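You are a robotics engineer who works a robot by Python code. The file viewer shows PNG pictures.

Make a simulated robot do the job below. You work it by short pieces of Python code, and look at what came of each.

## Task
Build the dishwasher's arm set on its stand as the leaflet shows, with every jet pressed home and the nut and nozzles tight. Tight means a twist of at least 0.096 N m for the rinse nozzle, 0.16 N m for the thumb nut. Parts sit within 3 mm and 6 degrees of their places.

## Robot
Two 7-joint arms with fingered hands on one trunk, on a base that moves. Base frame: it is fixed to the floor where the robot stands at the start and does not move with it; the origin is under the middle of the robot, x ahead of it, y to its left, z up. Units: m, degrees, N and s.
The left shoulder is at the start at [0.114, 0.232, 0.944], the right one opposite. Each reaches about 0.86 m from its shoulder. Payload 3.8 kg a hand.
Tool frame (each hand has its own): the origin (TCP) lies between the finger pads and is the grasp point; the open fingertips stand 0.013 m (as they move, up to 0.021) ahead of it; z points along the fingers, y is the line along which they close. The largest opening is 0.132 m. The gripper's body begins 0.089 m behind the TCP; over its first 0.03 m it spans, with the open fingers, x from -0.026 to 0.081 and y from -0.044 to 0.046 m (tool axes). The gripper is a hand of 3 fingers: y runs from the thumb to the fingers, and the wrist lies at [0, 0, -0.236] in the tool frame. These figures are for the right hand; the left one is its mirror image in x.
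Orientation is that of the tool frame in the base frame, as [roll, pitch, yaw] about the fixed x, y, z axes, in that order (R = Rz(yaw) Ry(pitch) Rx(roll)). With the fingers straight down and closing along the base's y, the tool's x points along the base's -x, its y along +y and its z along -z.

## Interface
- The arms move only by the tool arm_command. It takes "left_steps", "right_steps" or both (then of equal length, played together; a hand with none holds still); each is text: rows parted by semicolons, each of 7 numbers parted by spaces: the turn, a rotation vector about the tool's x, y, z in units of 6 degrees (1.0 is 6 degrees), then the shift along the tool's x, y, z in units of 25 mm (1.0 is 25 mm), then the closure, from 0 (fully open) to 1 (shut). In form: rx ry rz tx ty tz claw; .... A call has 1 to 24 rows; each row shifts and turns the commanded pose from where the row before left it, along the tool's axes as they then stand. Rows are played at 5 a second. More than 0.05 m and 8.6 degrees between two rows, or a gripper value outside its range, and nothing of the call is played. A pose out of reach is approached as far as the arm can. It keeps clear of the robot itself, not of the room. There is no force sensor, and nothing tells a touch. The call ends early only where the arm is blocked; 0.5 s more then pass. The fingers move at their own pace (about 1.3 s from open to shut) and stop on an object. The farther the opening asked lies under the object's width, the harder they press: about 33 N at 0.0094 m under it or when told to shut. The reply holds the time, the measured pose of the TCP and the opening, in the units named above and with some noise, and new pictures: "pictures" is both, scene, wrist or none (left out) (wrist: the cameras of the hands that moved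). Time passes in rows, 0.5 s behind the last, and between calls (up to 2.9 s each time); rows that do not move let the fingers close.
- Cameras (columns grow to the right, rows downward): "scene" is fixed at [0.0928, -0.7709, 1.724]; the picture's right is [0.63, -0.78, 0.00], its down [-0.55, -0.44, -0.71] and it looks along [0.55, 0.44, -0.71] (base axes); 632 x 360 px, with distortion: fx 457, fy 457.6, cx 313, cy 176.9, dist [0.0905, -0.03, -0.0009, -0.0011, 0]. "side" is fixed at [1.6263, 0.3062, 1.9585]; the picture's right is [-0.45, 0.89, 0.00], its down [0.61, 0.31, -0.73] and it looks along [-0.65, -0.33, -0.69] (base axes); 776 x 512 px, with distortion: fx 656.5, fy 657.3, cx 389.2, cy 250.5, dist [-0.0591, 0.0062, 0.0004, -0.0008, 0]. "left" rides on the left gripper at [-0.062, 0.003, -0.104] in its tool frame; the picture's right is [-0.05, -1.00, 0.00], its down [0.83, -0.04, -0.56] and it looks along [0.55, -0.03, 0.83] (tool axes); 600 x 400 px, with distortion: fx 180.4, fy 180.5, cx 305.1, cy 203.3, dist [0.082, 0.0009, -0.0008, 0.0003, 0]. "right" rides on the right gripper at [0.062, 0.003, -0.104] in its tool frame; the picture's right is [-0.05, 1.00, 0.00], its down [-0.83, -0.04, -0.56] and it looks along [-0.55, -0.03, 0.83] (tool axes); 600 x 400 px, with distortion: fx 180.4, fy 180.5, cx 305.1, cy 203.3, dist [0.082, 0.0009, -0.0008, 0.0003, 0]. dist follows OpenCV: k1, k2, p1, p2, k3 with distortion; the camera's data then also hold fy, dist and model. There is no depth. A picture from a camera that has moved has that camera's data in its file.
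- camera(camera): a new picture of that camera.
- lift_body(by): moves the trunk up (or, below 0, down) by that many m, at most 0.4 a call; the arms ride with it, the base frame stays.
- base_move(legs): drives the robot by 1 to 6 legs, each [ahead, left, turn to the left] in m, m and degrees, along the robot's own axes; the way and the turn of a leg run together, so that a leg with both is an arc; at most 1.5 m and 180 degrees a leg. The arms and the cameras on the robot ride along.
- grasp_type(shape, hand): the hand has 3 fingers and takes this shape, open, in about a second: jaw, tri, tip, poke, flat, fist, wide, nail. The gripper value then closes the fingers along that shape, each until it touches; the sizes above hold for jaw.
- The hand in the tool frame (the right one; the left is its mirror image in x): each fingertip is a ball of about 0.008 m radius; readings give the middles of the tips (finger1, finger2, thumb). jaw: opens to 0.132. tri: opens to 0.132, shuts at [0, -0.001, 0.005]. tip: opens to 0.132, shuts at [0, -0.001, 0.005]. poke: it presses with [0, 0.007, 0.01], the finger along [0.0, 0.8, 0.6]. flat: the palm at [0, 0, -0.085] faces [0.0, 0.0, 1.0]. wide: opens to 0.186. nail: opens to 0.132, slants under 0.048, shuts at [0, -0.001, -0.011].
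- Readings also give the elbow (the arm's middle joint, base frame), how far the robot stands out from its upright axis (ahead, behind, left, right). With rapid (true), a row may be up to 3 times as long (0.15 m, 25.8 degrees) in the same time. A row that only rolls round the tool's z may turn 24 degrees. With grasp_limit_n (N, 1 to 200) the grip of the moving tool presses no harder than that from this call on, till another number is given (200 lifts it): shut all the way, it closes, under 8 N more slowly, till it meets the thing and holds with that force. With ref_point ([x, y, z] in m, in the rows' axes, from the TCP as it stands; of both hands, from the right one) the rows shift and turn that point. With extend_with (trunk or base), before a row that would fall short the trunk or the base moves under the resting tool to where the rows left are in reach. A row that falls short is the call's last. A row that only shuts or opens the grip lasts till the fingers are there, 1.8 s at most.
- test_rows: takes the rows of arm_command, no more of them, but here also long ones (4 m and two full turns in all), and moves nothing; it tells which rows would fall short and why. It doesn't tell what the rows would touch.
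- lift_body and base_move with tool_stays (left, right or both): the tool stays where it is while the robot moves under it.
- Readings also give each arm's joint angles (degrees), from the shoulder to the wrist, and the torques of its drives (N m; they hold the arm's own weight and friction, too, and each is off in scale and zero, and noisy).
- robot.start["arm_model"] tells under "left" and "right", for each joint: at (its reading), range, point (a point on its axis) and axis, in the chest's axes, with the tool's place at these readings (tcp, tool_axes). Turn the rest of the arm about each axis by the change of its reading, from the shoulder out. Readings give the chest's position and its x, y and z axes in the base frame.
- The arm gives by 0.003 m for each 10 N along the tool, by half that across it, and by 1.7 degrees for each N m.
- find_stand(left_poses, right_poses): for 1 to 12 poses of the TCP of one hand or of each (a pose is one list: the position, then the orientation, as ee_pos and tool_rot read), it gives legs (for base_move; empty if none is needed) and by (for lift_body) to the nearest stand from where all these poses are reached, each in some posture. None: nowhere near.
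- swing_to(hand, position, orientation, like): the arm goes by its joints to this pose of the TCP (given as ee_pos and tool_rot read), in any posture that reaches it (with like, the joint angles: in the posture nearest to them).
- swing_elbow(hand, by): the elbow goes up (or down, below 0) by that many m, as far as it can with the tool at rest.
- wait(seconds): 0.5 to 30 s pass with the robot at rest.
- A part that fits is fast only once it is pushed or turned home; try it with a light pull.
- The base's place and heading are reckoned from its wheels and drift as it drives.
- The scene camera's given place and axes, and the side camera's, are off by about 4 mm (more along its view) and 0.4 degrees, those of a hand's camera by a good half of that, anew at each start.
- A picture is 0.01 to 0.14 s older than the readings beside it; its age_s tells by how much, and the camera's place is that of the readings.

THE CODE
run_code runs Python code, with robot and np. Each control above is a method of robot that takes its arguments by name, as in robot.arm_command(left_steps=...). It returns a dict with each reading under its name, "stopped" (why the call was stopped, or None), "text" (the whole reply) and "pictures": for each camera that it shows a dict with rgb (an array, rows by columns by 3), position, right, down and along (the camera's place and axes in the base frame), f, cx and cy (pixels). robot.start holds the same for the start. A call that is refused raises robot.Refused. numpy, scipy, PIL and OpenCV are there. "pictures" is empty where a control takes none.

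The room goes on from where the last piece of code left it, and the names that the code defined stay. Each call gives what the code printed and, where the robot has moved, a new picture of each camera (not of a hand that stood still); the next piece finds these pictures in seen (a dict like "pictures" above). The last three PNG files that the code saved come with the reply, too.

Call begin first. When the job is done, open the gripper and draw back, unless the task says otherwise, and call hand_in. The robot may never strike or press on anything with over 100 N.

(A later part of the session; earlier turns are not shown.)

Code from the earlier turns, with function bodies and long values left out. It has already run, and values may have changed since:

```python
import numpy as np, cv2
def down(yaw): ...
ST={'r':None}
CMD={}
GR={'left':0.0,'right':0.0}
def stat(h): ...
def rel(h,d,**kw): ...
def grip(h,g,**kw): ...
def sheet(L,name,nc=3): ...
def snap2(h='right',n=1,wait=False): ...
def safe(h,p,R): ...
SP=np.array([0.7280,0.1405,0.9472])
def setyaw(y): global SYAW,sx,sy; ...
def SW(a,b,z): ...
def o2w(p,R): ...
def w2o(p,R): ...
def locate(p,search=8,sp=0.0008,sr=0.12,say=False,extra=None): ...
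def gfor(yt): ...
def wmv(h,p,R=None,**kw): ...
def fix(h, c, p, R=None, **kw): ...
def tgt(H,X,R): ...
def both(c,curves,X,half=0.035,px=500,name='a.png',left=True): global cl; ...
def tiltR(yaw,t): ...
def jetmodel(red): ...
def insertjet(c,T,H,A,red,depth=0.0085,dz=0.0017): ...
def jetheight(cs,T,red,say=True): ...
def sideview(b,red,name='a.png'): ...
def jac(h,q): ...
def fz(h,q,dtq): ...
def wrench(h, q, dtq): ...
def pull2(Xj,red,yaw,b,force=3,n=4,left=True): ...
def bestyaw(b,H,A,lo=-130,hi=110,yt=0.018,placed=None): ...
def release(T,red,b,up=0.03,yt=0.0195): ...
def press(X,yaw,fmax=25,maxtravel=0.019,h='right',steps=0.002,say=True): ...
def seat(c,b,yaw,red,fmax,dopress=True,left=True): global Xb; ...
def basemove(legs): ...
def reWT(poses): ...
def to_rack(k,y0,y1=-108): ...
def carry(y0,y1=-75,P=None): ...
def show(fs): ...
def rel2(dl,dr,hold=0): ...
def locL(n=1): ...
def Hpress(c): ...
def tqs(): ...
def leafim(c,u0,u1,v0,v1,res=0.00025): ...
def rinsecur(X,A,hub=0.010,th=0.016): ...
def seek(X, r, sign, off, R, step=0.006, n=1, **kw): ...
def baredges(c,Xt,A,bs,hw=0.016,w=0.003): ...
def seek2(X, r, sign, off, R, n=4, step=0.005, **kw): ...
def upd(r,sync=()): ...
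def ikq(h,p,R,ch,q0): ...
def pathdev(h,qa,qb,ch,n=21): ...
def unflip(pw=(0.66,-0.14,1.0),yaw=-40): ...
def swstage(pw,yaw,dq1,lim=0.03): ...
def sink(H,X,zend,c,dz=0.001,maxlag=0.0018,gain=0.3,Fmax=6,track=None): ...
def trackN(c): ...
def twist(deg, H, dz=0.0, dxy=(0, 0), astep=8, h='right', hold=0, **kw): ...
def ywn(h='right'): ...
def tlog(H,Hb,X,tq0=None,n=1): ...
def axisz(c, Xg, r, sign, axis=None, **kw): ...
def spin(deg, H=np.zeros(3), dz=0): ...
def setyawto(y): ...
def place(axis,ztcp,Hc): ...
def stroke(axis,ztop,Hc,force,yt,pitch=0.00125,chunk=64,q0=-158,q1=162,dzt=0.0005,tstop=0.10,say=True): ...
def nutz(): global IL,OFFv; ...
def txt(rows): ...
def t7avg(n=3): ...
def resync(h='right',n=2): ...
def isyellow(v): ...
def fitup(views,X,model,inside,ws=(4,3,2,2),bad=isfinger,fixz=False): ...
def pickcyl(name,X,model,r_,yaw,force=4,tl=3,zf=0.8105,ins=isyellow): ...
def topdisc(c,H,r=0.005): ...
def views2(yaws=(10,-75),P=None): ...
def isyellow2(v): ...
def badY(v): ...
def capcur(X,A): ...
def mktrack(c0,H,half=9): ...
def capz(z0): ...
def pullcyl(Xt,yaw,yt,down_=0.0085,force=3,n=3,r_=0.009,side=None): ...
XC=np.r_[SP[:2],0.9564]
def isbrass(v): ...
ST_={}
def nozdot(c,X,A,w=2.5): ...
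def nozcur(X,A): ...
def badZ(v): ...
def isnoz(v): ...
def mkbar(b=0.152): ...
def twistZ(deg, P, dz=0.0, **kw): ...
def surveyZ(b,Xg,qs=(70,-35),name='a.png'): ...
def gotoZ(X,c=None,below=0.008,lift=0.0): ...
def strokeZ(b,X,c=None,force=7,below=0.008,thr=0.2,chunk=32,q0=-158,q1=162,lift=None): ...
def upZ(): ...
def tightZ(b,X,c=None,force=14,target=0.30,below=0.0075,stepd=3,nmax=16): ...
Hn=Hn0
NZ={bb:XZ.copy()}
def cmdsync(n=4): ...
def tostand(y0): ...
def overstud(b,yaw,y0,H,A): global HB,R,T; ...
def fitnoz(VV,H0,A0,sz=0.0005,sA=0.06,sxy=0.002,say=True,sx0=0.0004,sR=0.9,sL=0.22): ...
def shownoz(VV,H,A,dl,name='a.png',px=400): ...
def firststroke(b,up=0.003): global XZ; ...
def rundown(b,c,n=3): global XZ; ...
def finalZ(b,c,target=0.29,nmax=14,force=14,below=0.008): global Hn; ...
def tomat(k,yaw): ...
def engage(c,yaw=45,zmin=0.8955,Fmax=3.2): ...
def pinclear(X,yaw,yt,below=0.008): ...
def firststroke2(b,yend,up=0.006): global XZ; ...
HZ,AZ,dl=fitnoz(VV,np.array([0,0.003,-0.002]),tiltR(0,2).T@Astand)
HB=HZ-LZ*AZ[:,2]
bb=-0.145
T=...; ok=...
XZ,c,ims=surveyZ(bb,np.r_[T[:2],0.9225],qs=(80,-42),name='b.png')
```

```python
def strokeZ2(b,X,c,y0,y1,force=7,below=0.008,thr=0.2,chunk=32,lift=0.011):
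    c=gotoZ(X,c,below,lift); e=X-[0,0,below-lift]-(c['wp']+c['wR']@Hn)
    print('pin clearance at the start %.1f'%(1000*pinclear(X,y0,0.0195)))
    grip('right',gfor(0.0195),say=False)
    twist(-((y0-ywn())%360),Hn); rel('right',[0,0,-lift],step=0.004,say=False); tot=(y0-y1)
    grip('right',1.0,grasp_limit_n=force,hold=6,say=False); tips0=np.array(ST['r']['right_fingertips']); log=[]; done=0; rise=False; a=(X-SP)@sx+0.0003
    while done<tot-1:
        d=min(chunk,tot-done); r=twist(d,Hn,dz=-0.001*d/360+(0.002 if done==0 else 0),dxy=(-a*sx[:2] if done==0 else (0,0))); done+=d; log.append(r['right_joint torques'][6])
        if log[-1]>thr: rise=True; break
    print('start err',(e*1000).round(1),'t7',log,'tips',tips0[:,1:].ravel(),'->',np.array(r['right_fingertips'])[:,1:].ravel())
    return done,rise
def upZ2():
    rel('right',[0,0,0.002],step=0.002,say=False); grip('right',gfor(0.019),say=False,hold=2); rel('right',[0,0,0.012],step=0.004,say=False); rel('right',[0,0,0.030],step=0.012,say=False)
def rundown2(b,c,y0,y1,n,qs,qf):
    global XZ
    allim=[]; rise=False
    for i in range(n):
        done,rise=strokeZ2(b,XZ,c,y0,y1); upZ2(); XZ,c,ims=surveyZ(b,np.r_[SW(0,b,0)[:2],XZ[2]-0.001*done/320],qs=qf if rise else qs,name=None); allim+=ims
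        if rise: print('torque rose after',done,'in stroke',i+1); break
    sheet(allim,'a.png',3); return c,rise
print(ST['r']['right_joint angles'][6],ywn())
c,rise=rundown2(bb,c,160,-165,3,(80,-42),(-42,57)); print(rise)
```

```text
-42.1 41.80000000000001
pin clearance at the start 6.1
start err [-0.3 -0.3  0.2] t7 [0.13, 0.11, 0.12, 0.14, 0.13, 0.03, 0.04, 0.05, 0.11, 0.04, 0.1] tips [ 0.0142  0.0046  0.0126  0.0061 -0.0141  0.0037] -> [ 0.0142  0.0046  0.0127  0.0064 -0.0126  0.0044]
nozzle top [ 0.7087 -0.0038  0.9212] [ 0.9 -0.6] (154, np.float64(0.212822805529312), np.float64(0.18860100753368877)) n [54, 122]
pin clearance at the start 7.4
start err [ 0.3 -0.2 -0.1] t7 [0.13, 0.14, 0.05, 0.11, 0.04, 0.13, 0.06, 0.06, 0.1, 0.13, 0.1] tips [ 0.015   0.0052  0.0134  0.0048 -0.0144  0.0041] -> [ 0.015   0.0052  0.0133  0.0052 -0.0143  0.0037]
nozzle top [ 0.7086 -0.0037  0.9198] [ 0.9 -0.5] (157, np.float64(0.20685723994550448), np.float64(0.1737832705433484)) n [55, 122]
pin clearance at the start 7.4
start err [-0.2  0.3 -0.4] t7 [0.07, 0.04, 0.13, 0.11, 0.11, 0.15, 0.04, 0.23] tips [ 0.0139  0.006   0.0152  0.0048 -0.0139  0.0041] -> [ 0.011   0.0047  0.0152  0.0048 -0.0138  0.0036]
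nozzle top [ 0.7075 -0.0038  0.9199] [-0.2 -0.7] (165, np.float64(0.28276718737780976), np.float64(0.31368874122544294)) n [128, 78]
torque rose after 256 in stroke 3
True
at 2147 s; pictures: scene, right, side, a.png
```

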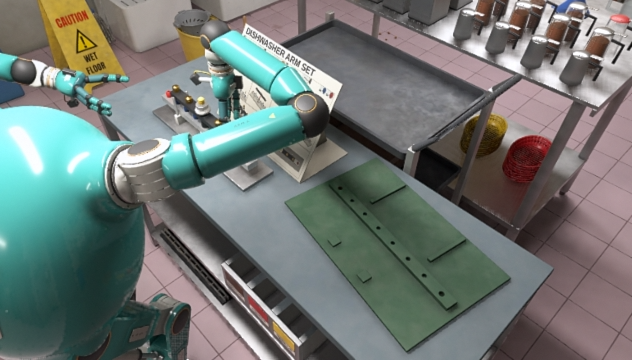

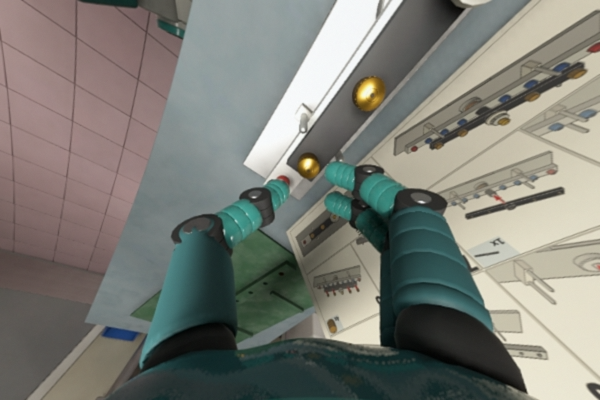

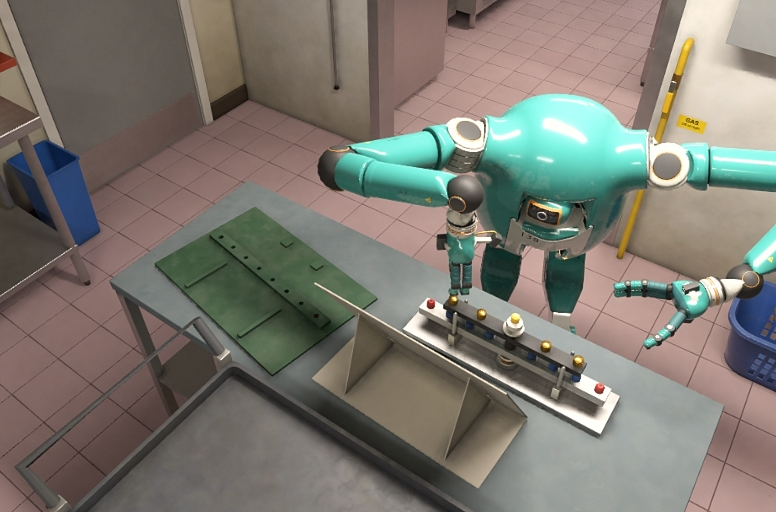

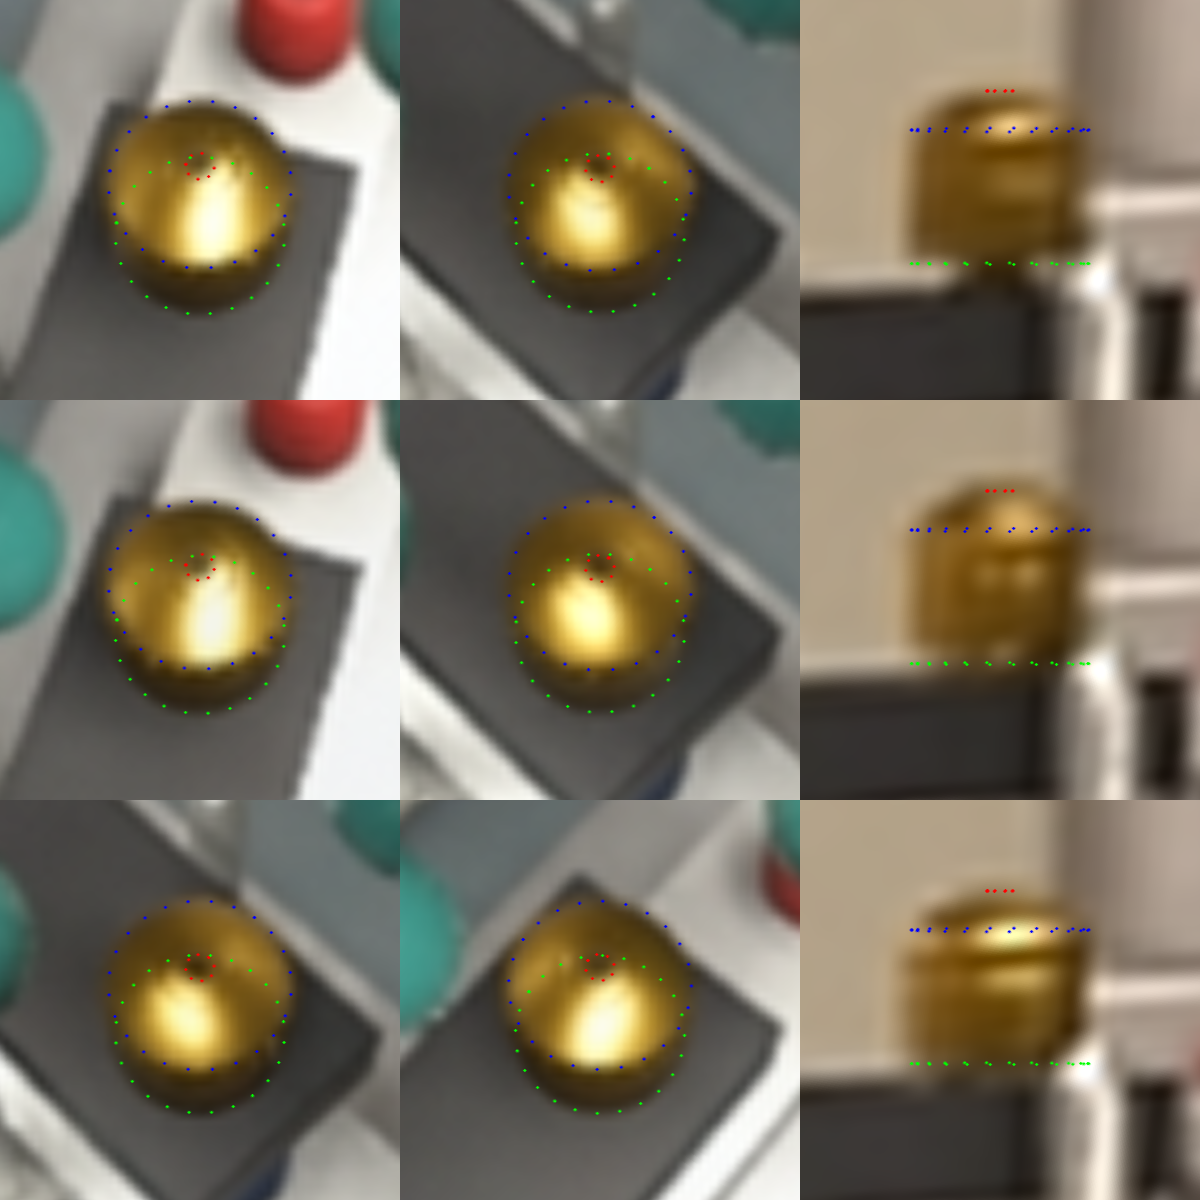

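```python
print(ywn(), ST['r']['right_joint angles'], pinclear(XZ,ywn(),0.0195), [ (y,round(1000*pinclear(XZ,y,0.016),1)) for y in range(-57,-120,-8)])
t=finalZ(bb,c)
```

```text
-57.09999999999993 [105.5, 79.3, -55.1, 123.2, 106.8, -99.9, 56.4] 0.007571027950050861 [(-57, np.float64(10.5)), (-65, np.float64(8.6)), (-73, np.float64(7.0)), (-81, np.float64(5.6)), (-89, np.float64(3.5)), (-97, np.float64(2.5)), (-105, np.float64(2.7)), (-113, np.float64(4.2))]
free [0.11, 0.12] tips [ 0.0115  0.0135  0.0049 -0.0116  0.0089  0.0041  0.0002 -0.0156  0.0039]
  q7 65.1 t7 0.13 t56 [-0.19, 0.18] [ 11.5  13.5   4.9 -11.6   8.9   4.1   0.2 -15.6   3.9]
  q7 68.0 t7 0.12 t56 [-0.19, 0.12] [ 11.9  12.8   4.6 -11.3   9.3   5.3  -0.7 -14.4   4.4]
  q7 71.2 t7 0.19 t56 [-0.08, 0.35] [ 11.9  12.8   4.6 -11.3   9.3   5.3  -0.7 -14.4   4.4]
  q7 74.0 t7 0.13 t56 [-0.18, 0.14] [ 11.9  12.8   4.6 -11.3   9.3   5.3  -0.7 -14.4   4.4]
  q7 76.8 t7 0.2 t56 [-0.17, 0.09] [ 11.9  12.8   4.6 -11.3   9.3   5.3  -0.7 -14.4   4.4]
  q7 80.0 t7 0.22 t56 [-0.08, -0.03] [ 12.2  12.2   4.9 -11.3   9.3   5.3  -0.7 -14.4   4.4]
  q7 83.2 t7 0.26 t56 [-0.16, -0.23] [ 12.2  12.2   4.9 -11.3   9.3   5.3  -0.7 -14.4   4.4]
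  q7 85.8 t7 0.29 t56 [-0.39, 0.19] [ 12.2  12.2   4.9 -11.3   9.3   5.3  -0.7 -14.4   4.4]
  q7 88.9 t7 0.28 t56 [-0.22, 0.15] [ 12.2  12.2   4.9 -11.3   9.3   5.3  -0.7 -14.4   4.4]
wind-up 0.58 deg held [0.26, 0.26]
at 2159 s; pictures: scene, right, side, b.png
```

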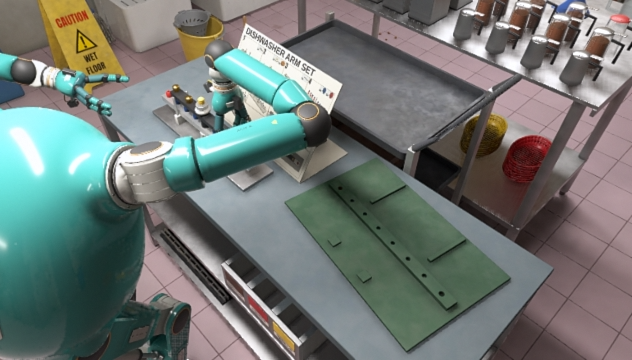

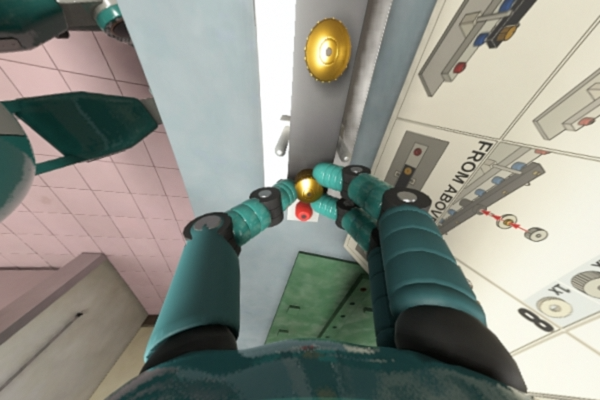

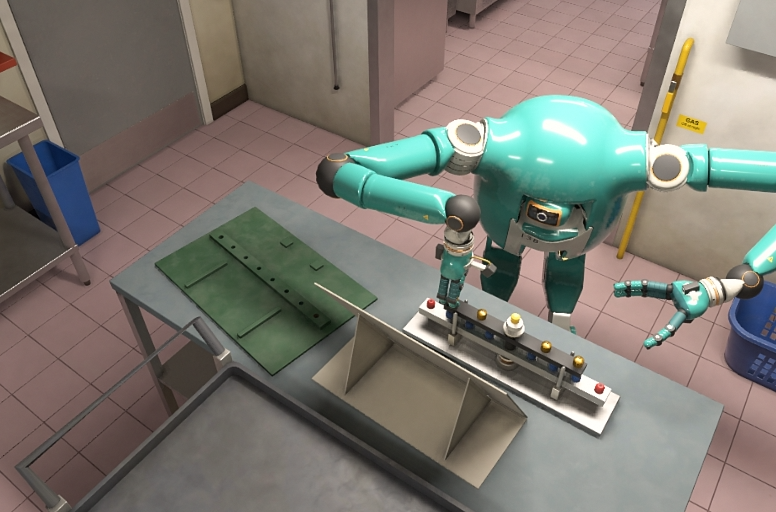

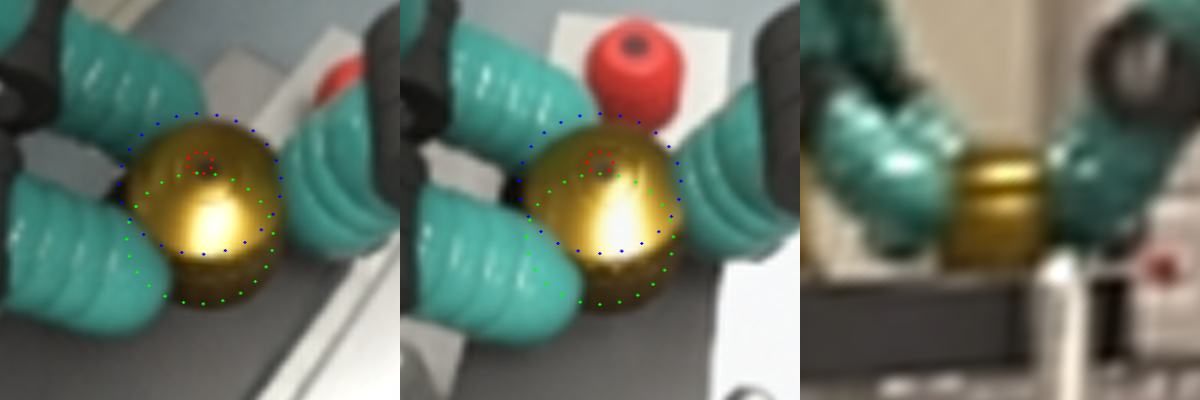

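```python
upZ2(); XZ,c,ims=surveyZ(bb,XZ,qs=(80,-10)); NZ[bb]=XZ.copy(); print(ST['r']['right_joint angles'], ywn())
```

```text
nozzle top [ 0.707  -0.0029  0.9197] [-0.9  0.1] (170, np.float64(0.16518533000703628), np.float64(0.11703322151107656)) n [51, 85]
[99.3, 77.3, -47.0, 123.3, 105.3, -103.8, -8.9] 8.902611218020157
at 2165 s; pictures: scene, right, side, a.png
```

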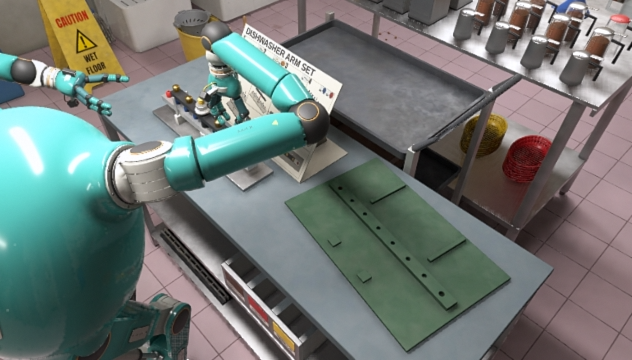

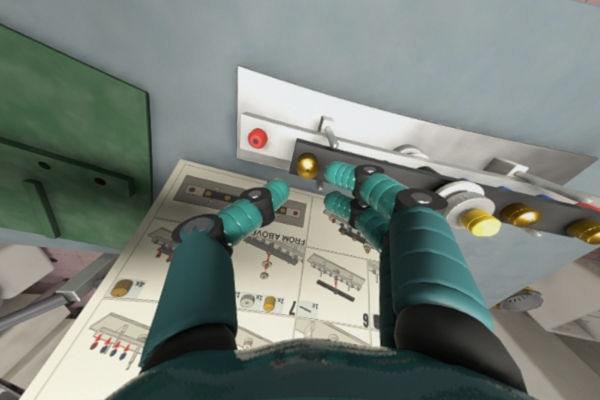

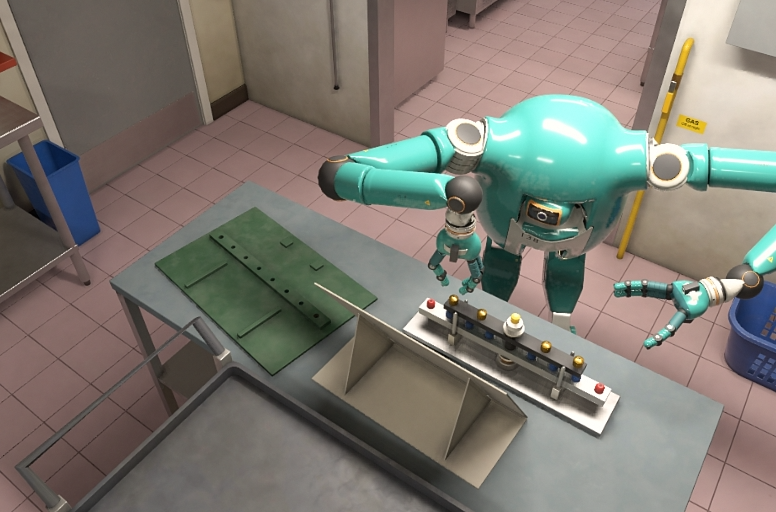

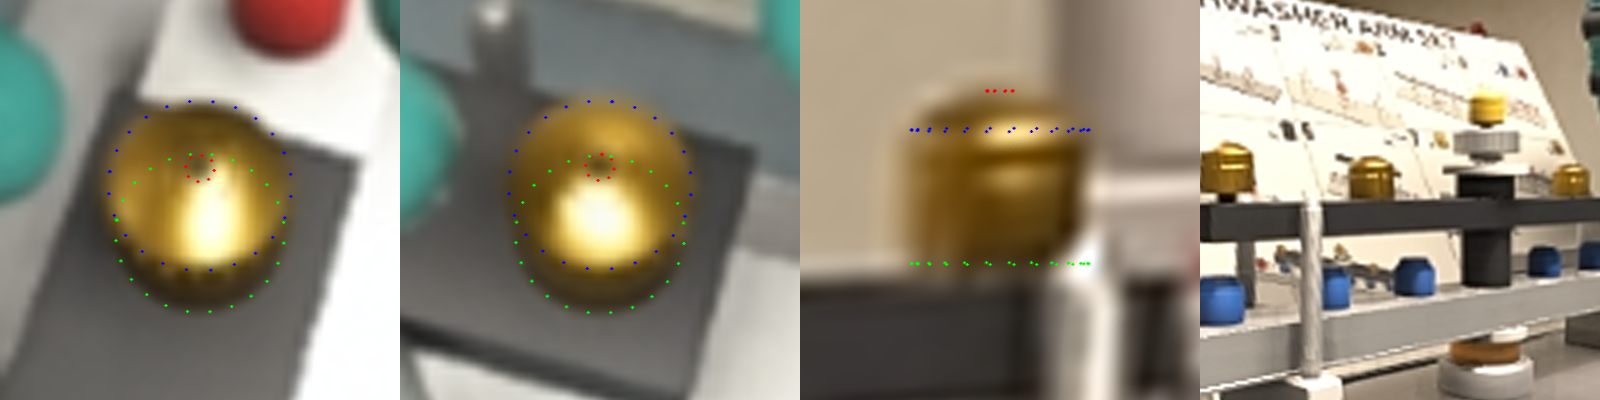

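```python
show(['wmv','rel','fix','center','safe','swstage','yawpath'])
print(o2w(*CMD['right'])[0], o2w(*CMD['left'])[0], GR)
```

```text
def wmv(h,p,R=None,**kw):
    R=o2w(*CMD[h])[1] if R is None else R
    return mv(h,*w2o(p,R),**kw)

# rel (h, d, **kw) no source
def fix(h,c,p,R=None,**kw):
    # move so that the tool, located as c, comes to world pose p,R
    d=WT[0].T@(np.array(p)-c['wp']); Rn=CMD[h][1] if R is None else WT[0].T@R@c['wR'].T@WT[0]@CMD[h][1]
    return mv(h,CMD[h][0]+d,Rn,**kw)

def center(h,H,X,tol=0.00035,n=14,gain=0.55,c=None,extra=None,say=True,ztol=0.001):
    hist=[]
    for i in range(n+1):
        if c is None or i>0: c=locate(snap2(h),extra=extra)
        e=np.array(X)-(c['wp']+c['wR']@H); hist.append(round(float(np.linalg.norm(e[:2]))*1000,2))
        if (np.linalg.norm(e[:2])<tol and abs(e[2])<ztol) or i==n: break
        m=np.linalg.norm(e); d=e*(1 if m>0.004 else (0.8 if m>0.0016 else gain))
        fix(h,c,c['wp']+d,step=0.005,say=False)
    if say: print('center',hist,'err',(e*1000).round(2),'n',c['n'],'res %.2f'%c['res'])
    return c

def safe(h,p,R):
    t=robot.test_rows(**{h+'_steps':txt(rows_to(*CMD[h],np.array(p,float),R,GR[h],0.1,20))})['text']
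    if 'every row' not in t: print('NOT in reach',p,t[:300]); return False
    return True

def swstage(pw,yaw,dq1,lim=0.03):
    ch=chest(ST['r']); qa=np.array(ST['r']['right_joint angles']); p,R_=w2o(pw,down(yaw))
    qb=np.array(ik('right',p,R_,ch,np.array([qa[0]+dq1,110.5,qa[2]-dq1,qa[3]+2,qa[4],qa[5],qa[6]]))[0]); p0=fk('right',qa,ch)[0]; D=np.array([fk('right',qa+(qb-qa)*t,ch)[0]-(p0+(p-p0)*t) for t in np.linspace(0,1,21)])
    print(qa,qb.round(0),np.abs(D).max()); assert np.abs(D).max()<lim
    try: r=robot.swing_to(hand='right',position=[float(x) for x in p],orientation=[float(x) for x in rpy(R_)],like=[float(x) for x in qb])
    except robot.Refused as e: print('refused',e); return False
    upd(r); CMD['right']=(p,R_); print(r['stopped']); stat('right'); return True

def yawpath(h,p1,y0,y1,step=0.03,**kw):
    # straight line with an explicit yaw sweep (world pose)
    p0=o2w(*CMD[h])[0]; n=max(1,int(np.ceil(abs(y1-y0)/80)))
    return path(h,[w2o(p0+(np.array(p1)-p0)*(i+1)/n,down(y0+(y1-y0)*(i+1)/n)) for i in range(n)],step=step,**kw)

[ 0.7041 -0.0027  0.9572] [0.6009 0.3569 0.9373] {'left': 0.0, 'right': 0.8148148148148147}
at 2165 s; pictures: none, as the robot has not moved
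```

```python
p0=o2w(*CMD['right'])[0]
wmv('right',[p0[0]-0.003,p0[1],1.02],step=0.02)
bb=0.145; G=np.array([0.7465,0.2854,0.9225])
R_=down(-30)
print(safe('right',*w2o(np.array([G[0]-0.003,G[1],1.02]),R_)))
wmv('right',[G[0]-0.003,G[1],1.02],R_,step=0.03)
stat('right')
c=locate(snap2()); print(c['wp'],c['n'],c['res'])
fix('right',c,tgt(Hn,G+[0,0,0.037],R_),R_,step=0.015)
XZ,c,ims=surveyZ(bb,G,qs=(80,-10)); print(ST['r']['right_joint angles'], ywn())
```

```text
right t=2166.0 p=[ 0.7052 -0.0035  1.025 ] rpy=[ 179.9    0.1 -171. ] open=0.0241 q=[106.9, 77.4, -49.6, 119.1, 111.1, -106.7, -9.6] err_mm=[3.7 0.1 4.6] errdeg=[-0.1 -0.1  0.1]
True
right t=2168.4 p=[0.7481 0.2828 1.0229] rpy=[-179.9   -0.1  150.1] open=0.0241 q=[128.4, 27.6, -69.1, 63.0, 99.9, -103.2, 23.5] err_mm=[ 4.2 -1.7  2.5] errdeg=[-0.   0.1  0.1]
[0.746  0.2849 1.0233] 96 0.11057929120914244
right t=2169.6 p=[0.7447 0.2808 0.9638] rpy=[-179.8    0.1  150. ] open=0.0241 q=[123.6, 28.9, -69.6, 69.8, 96.6, -99.3, 26.8] err_mm=[ 1.8 -1.5  2.3] errdeg=[-0.5  0.  -0. ]
nozzle top [0.7501 0.2844 0.9231] [1.9 0.6] (151, np.float64(0.2129776787816049), np.float64(0.08530140988490803)) n [68, 67]
[124.4, 29.3, -69.6, 69.8, 97.3, -99.5, -10.3] 6.823316422223873
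at 2172 s; pictures: scene, right, side, a.png
```

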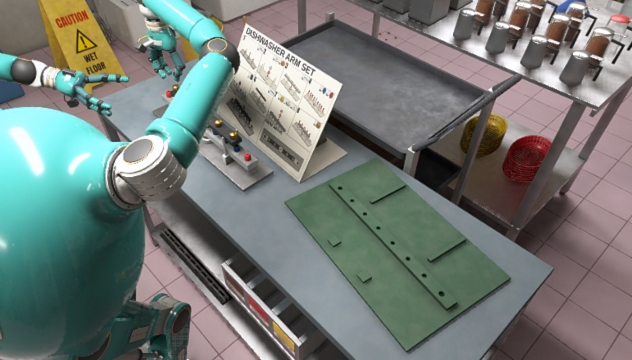

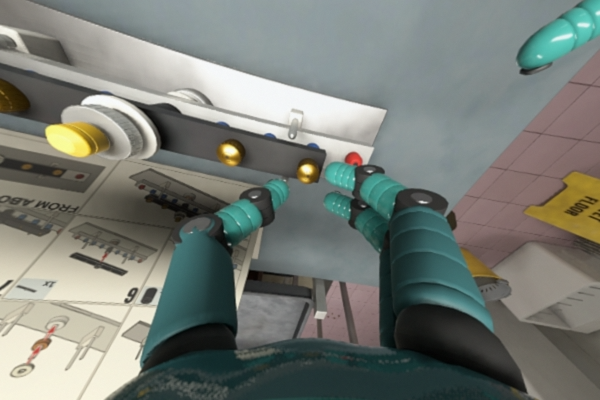

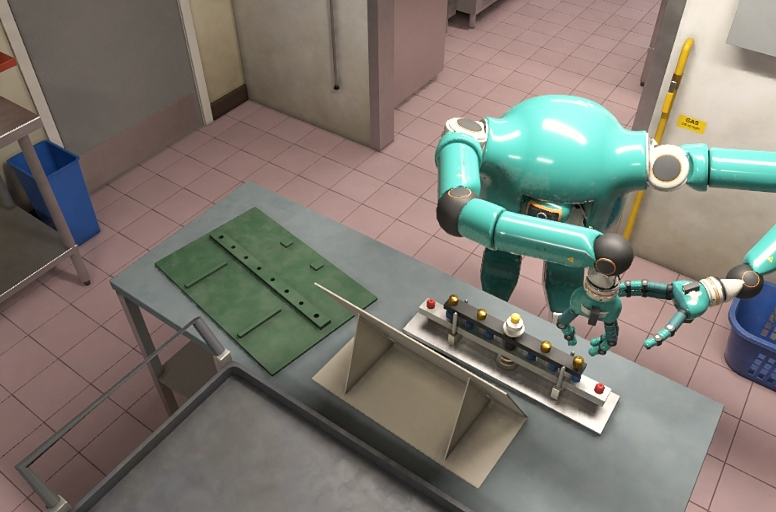

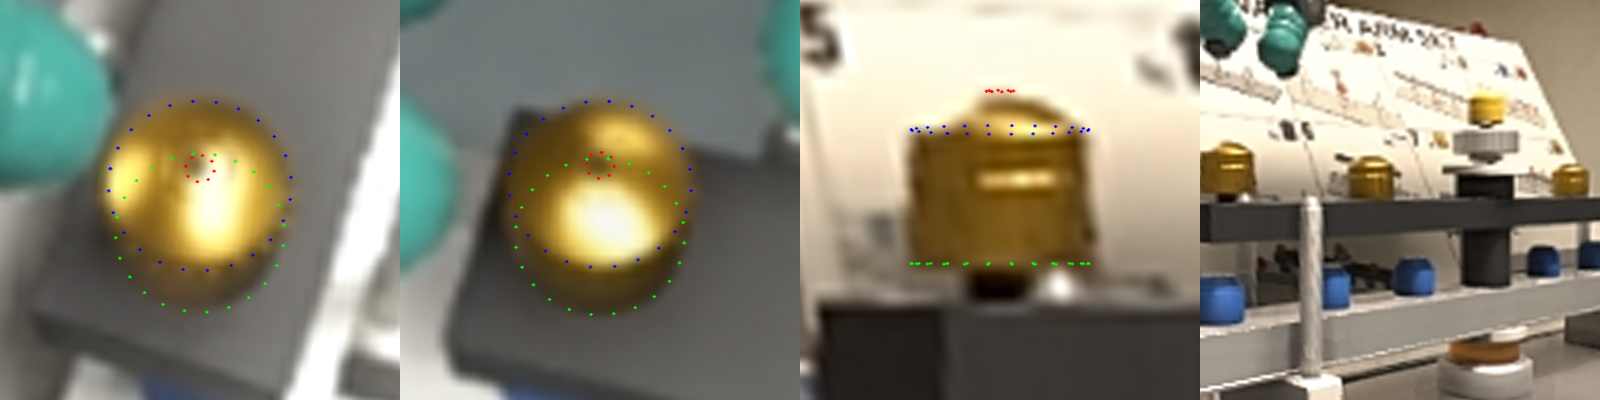

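```python
print([(y,round(1000*float(pinclear(XZ,y,0.0195)),1)) for y in range(140,-171,-15)])
c,rise=rundown2(bb,c,y0=123,y1=-139,n=1,qs=(80,-10),qf=(-10,120)); print(rise,XZ)
```

```text
[(140, 5.2), (125, 8.4), (110, 6.2), (95, 3.6), (80, 2.4), (65, 4.6), (50, 0.5), (35, 0.4), (20, 1.2), (5, 6.6), (-10, 13.1), (-25, 8.3), (-40, 2.8), (-55, 1.4), (-70, 1.6), (-85, 4.4), (-100, 0.8), (-115, 1.6), (-130, 3.9), (-145, 6.5), (-160, 3.0)]
pin clearance at the start 9.0
start err [ 0.7 -0.3 -0.5] t7 [0.08, 0.06, 0.07, 0.11, 0.05, 0.11, 0.12, 0.13, 0.13] tips [ 0.0142  0.0048  0.0141  0.0049 -0.0143  0.0038] -> [ 0.0142  0.0048  0.0132  0.0051 -0.0143  0.0038]
nozzle top [0.7483 0.2849 0.9227] [-0.   0.8] (148, np.float64(0.1930605379869256), np.float64(0.023967192142840276)) n [69, 73]
False [0.7483 0.2849 0.9227]
at 2200 s; pictures: scene, right, side, a.png
```

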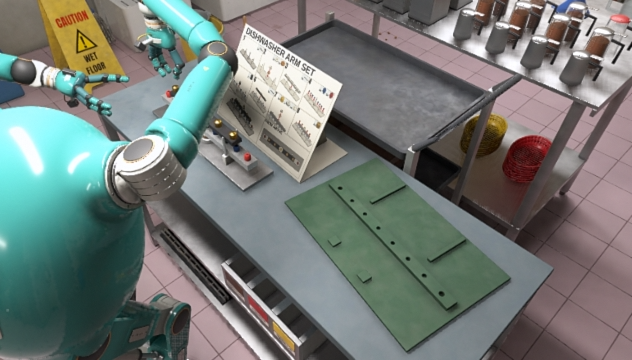

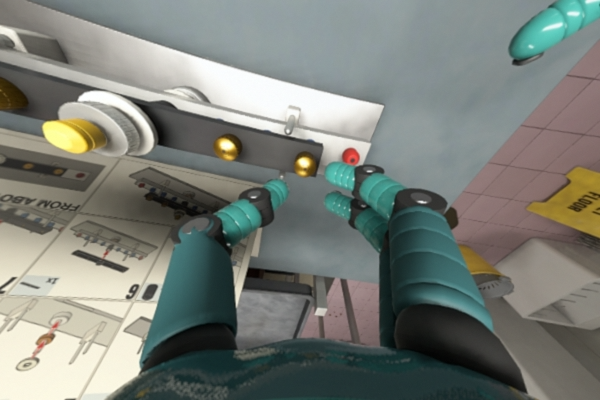

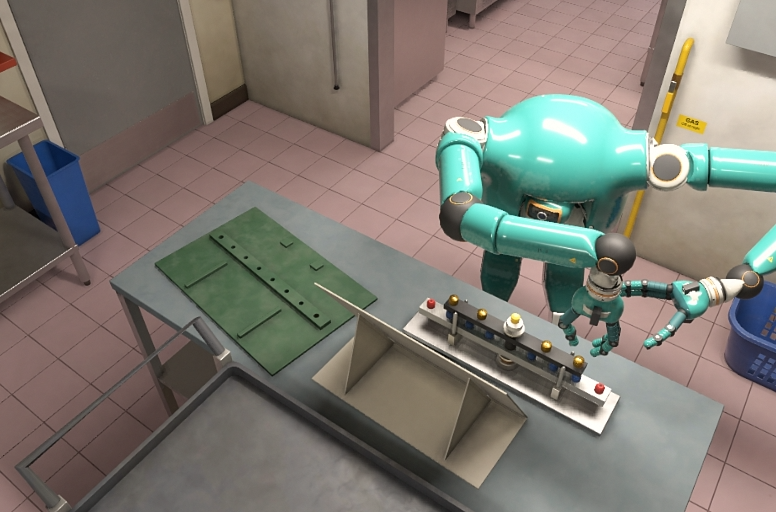

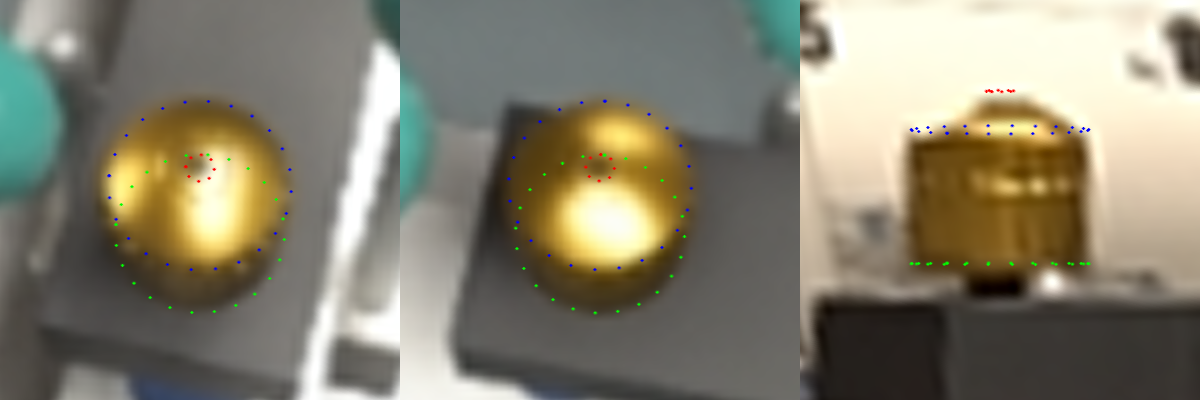

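```python
c,rise=rundown2(bb,c,y0=123,y1=-139,n=3,qs=(80,-10),qf=(80,-10)); print(rise,XZ)
```

```text
pin clearance at the start 7.8
start err [-0.2 -0.1  0.3] t7 [0.06, 0.13, 0.1, 0.14, 0.14, 0.13, 0.15, 0.06, 0.1] tips [ 0.0119  0.0048  0.0145  0.0058 -0.0143  0.0038] -> [ 0.0119  0.0048  0.0128  0.0048 -0.0147  0.004 ]
nozzle top [0.7466 0.2851 0.9215] [-1.7  0.8] (153, np.float64(0.23115183477857898), np.float64(0.08537168755642065)) n [68, 73]
pin clearance at the start 5.9
start err [-0.1  0.3  0.2] t7 [0.07, 0.13, 0.1, 0.05, 0.05, 0.13, 0.11, 0.1, 0.14] tips [ 0.0125  0.0052  0.0125  0.0056 -0.0151  0.0031] -> [ 0.0125  0.0052  0.0137  0.0059 -0.0139  0.0035]
nozzle top [0.7477 0.285  0.9206] [-0.6  0.9] (141, np.float64(0.16805786447337434), np.float64(0.12634440010089332)) n [68, 68]
pin clearance at the start 6.8
start err [-0.4  0.1  0.2] t7 [0.06, 0.13, 0.04, 0.19, 0.2, 0.24] tips [ 0.014   0.0051  0.0135  0.0052 -0.0122  0.004 ] -> [ 0.0106  0.0037  0.0166  0.0062 -0.012   0.0034]
nozzle top [0.7502 0.2845 0.9204] [1.9 0.7] (148, np.float64(0.25262116604507484), np.float64(0.11122417172406851)) n [68, 69]
torque rose after 192 in stroke 3
True [0.7502 0.2845 0.9204]
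at 2275 s; pictures: scene, right, side, a.png
```

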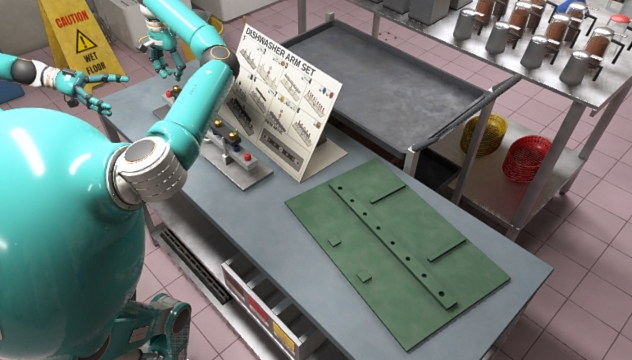

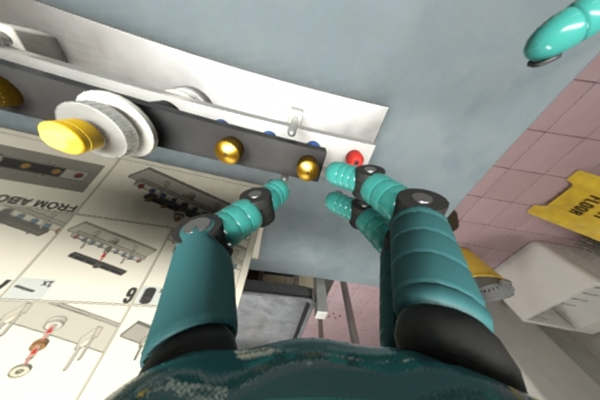

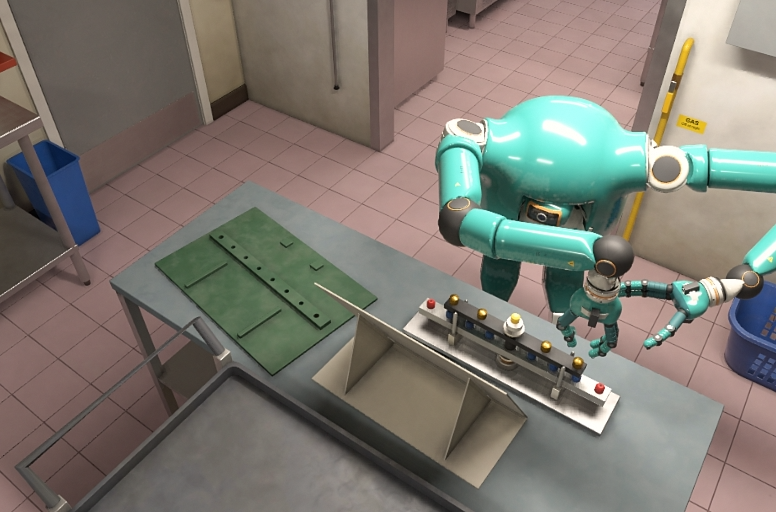

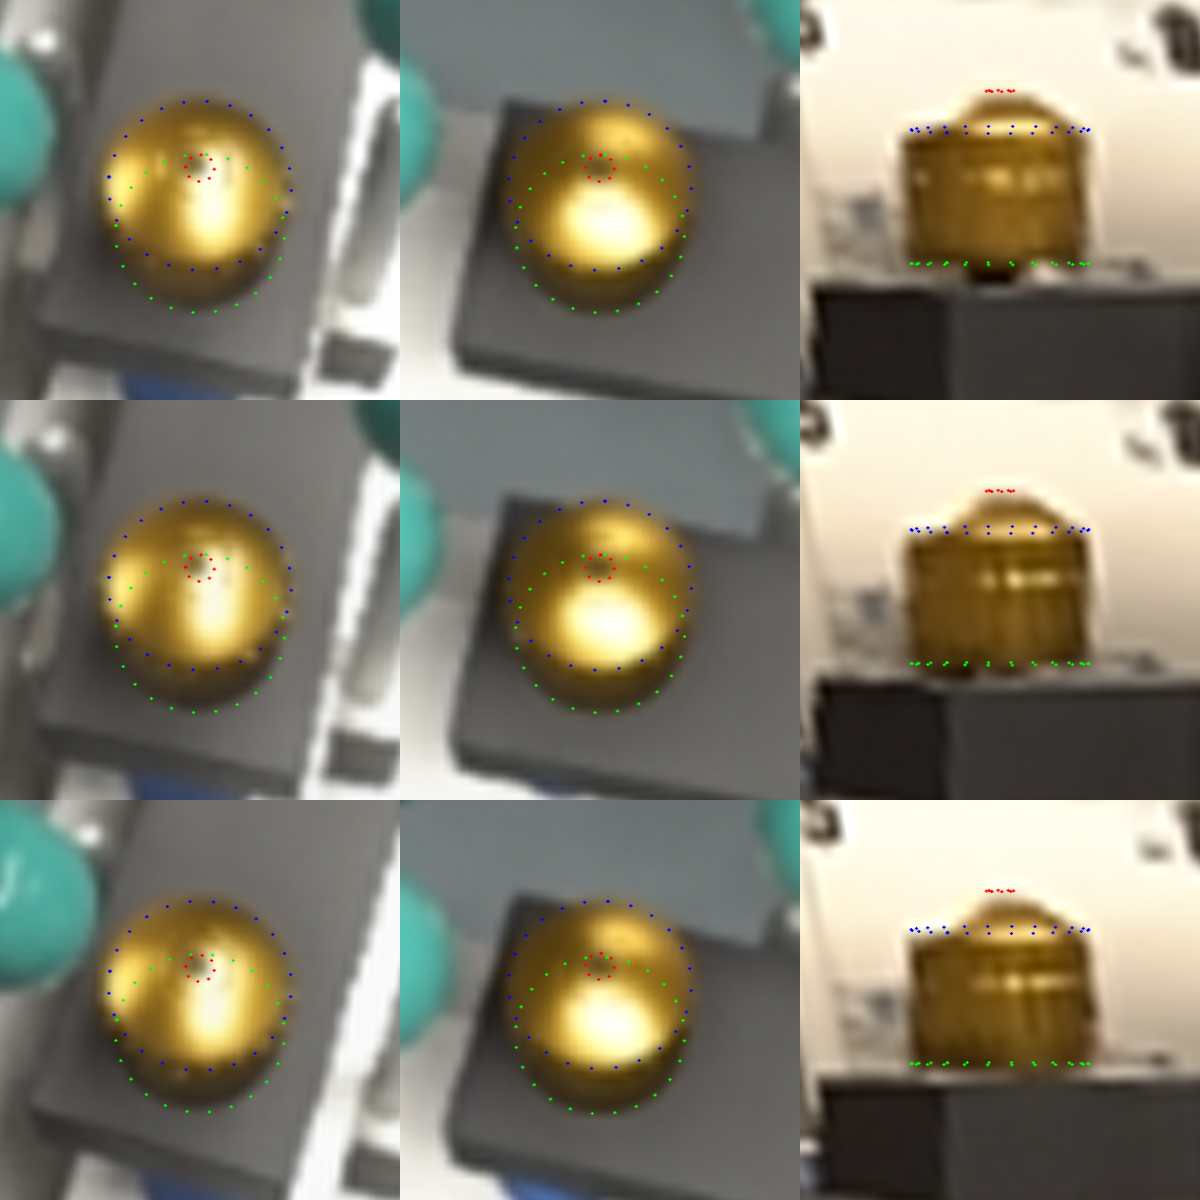

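```python
spin(-(123-ywn())); c=locate(snap2(n=2)); print(ywn(),ST['r']['right_joint angles'],[(y,round(1000*float(pinclear(XZ,y,0.016)),1)) for y in range(123,70,-8)])
t=finalZ(bb,c)
```

```text
123.00000000000001 [124.7, 28.6, -66.5, 68.8, 95.3, -102.5, -126.7] [(123, 11.6), (115, 10.1), (107, 8.5), (99, 7.3), (91, 5.2), (83, 3.9), (75, 3.8)]
free [0.04, 0.12] tips [ 0.012   0.0146  0.0051 -0.0117  0.0099  0.0055  0.0004 -0.0136  0.0037]
  q7 -117.1 t7 0.15 t56 [-0.02, -0.2] [ 12.   14.6   5.1 -12.2   9.1   3.8   0.4 -13.6   3.7]
  q7 -114.3 t7 0.13 t56 [-0.01, -0.24] [ 12.   14.6   5.1 -12.6   8.3   4.5  -0.9 -12.3   3.5]
  q7 -111.3 t7 0.16 t56 [0.12, -0.25] [ 12.   14.6   5.1 -12.6   8.3   4.5  -0.9 -12.3   3.5]
  q7 -108.8 t7 0.25 t56 [0.17, -0.48] [ 12.   14.6   5.1 -12.6   8.3   4.5  -0.2 -11.7   2.9]
  q7 -105.5 t7 0.29 t56 [0.17, -0.28] [ 12.   14.6   5.1 -12.6   8.3   4.5  -0.2 -11.7   2.9]
  q7 -102.6 t7 0.27 t56 [0.2, -0.37] [ 12.   14.6   5.1 -12.6   8.3   4.5  -0.2 -11.7   2.9]
  q7 -99.8 t7 0.29 t56 [0.24, -0.52] [ 12.   14.6   5.1 -12.6   8.3   4.5  -0.2 -11.7   2.9]
  q7 -96.7 t7 0.32 t56 [0.25, -0.31] [ 12.   14.6   5.1 -11.7   8.3   4.5  -0.2 -11.7   2.9]
wind-up 0.35 deg held [0.27, 0.27]
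at 2289 s; pictures: scene, right, side, b.png
```

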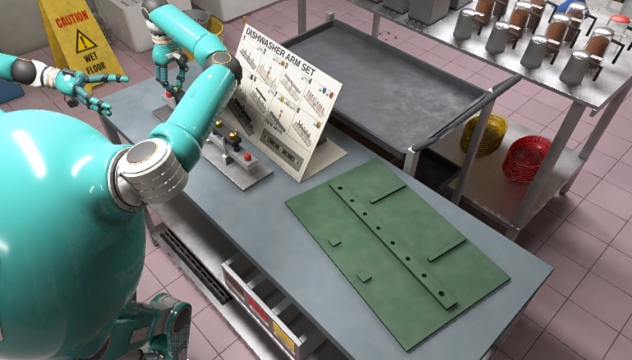

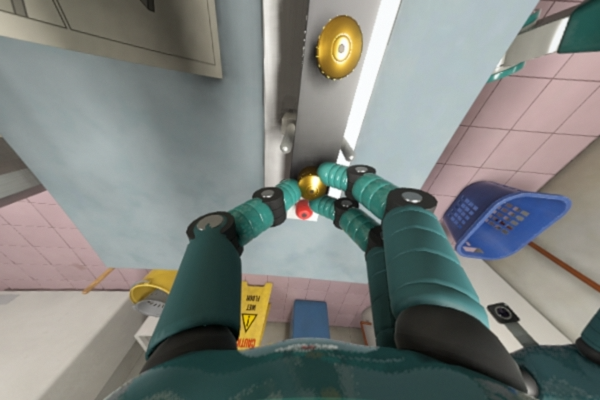

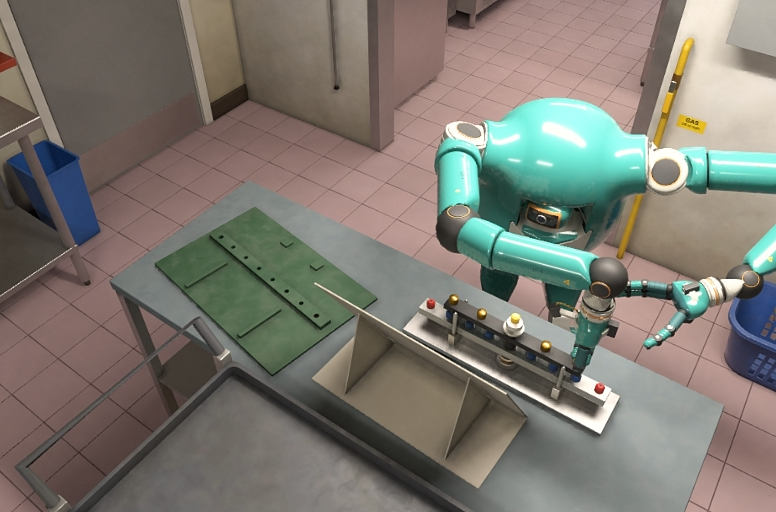

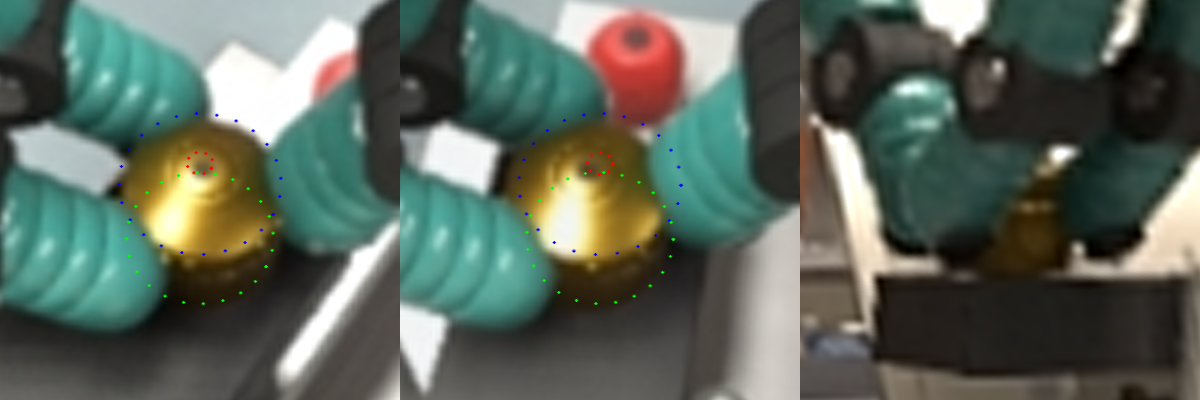

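```python
upZ2(); XZ,c,ims=surveyZ(bb,XZ,qs=(-10,80)); NZ[bb]=XZ.copy(); print(ST['r']['right_joint angles'], ywn())
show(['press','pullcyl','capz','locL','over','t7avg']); print(XC)
```

```text
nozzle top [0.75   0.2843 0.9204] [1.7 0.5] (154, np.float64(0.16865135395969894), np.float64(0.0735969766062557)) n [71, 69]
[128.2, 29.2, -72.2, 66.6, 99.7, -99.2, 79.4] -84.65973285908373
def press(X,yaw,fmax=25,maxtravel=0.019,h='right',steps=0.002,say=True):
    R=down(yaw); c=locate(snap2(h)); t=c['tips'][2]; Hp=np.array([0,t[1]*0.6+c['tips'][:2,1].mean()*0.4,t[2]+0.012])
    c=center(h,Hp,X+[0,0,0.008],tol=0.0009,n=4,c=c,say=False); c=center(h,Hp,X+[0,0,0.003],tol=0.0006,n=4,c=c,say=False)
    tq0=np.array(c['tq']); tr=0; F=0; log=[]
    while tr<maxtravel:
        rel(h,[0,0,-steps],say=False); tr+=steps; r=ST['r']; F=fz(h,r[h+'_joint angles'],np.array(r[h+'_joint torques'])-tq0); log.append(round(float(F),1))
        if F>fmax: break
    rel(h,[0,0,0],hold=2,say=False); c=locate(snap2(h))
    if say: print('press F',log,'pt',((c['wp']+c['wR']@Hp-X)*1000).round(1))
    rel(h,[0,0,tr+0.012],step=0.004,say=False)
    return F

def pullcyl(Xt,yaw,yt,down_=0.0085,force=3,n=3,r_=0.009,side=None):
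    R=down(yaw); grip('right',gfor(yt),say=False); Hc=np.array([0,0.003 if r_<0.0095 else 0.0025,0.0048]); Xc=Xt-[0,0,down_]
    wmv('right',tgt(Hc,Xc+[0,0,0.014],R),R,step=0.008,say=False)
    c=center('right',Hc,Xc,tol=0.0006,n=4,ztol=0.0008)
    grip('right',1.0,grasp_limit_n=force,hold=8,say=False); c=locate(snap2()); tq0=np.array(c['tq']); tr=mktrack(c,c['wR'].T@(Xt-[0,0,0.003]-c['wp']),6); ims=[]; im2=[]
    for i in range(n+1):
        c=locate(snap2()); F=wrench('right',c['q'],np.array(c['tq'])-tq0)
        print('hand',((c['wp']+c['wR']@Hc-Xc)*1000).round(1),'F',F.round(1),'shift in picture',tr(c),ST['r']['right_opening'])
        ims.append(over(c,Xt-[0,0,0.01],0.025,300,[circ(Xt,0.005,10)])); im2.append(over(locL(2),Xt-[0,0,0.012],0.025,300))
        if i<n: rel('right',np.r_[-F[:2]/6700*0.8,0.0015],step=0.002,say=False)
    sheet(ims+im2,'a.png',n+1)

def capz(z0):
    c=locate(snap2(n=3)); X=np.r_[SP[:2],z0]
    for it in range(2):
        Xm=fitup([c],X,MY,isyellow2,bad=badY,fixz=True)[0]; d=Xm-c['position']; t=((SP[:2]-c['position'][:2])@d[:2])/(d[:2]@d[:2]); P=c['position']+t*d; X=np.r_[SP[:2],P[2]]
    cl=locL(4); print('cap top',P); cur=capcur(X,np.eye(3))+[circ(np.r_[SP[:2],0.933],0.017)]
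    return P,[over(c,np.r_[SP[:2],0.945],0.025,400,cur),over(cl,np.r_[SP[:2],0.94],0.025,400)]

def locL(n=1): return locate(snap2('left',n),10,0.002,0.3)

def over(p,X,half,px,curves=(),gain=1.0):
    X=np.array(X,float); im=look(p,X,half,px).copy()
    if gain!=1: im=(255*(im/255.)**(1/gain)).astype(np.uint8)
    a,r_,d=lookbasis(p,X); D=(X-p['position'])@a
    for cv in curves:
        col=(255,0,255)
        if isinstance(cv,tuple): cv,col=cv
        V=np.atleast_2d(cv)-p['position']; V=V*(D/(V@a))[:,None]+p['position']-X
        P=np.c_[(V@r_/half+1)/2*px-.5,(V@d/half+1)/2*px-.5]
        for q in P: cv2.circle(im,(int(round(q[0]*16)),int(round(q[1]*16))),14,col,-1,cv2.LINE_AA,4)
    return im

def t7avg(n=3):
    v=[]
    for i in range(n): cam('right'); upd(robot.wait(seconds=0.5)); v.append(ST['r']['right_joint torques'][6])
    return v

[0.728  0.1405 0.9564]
at 2296 s; pictures: scene, right, side, a.png
```

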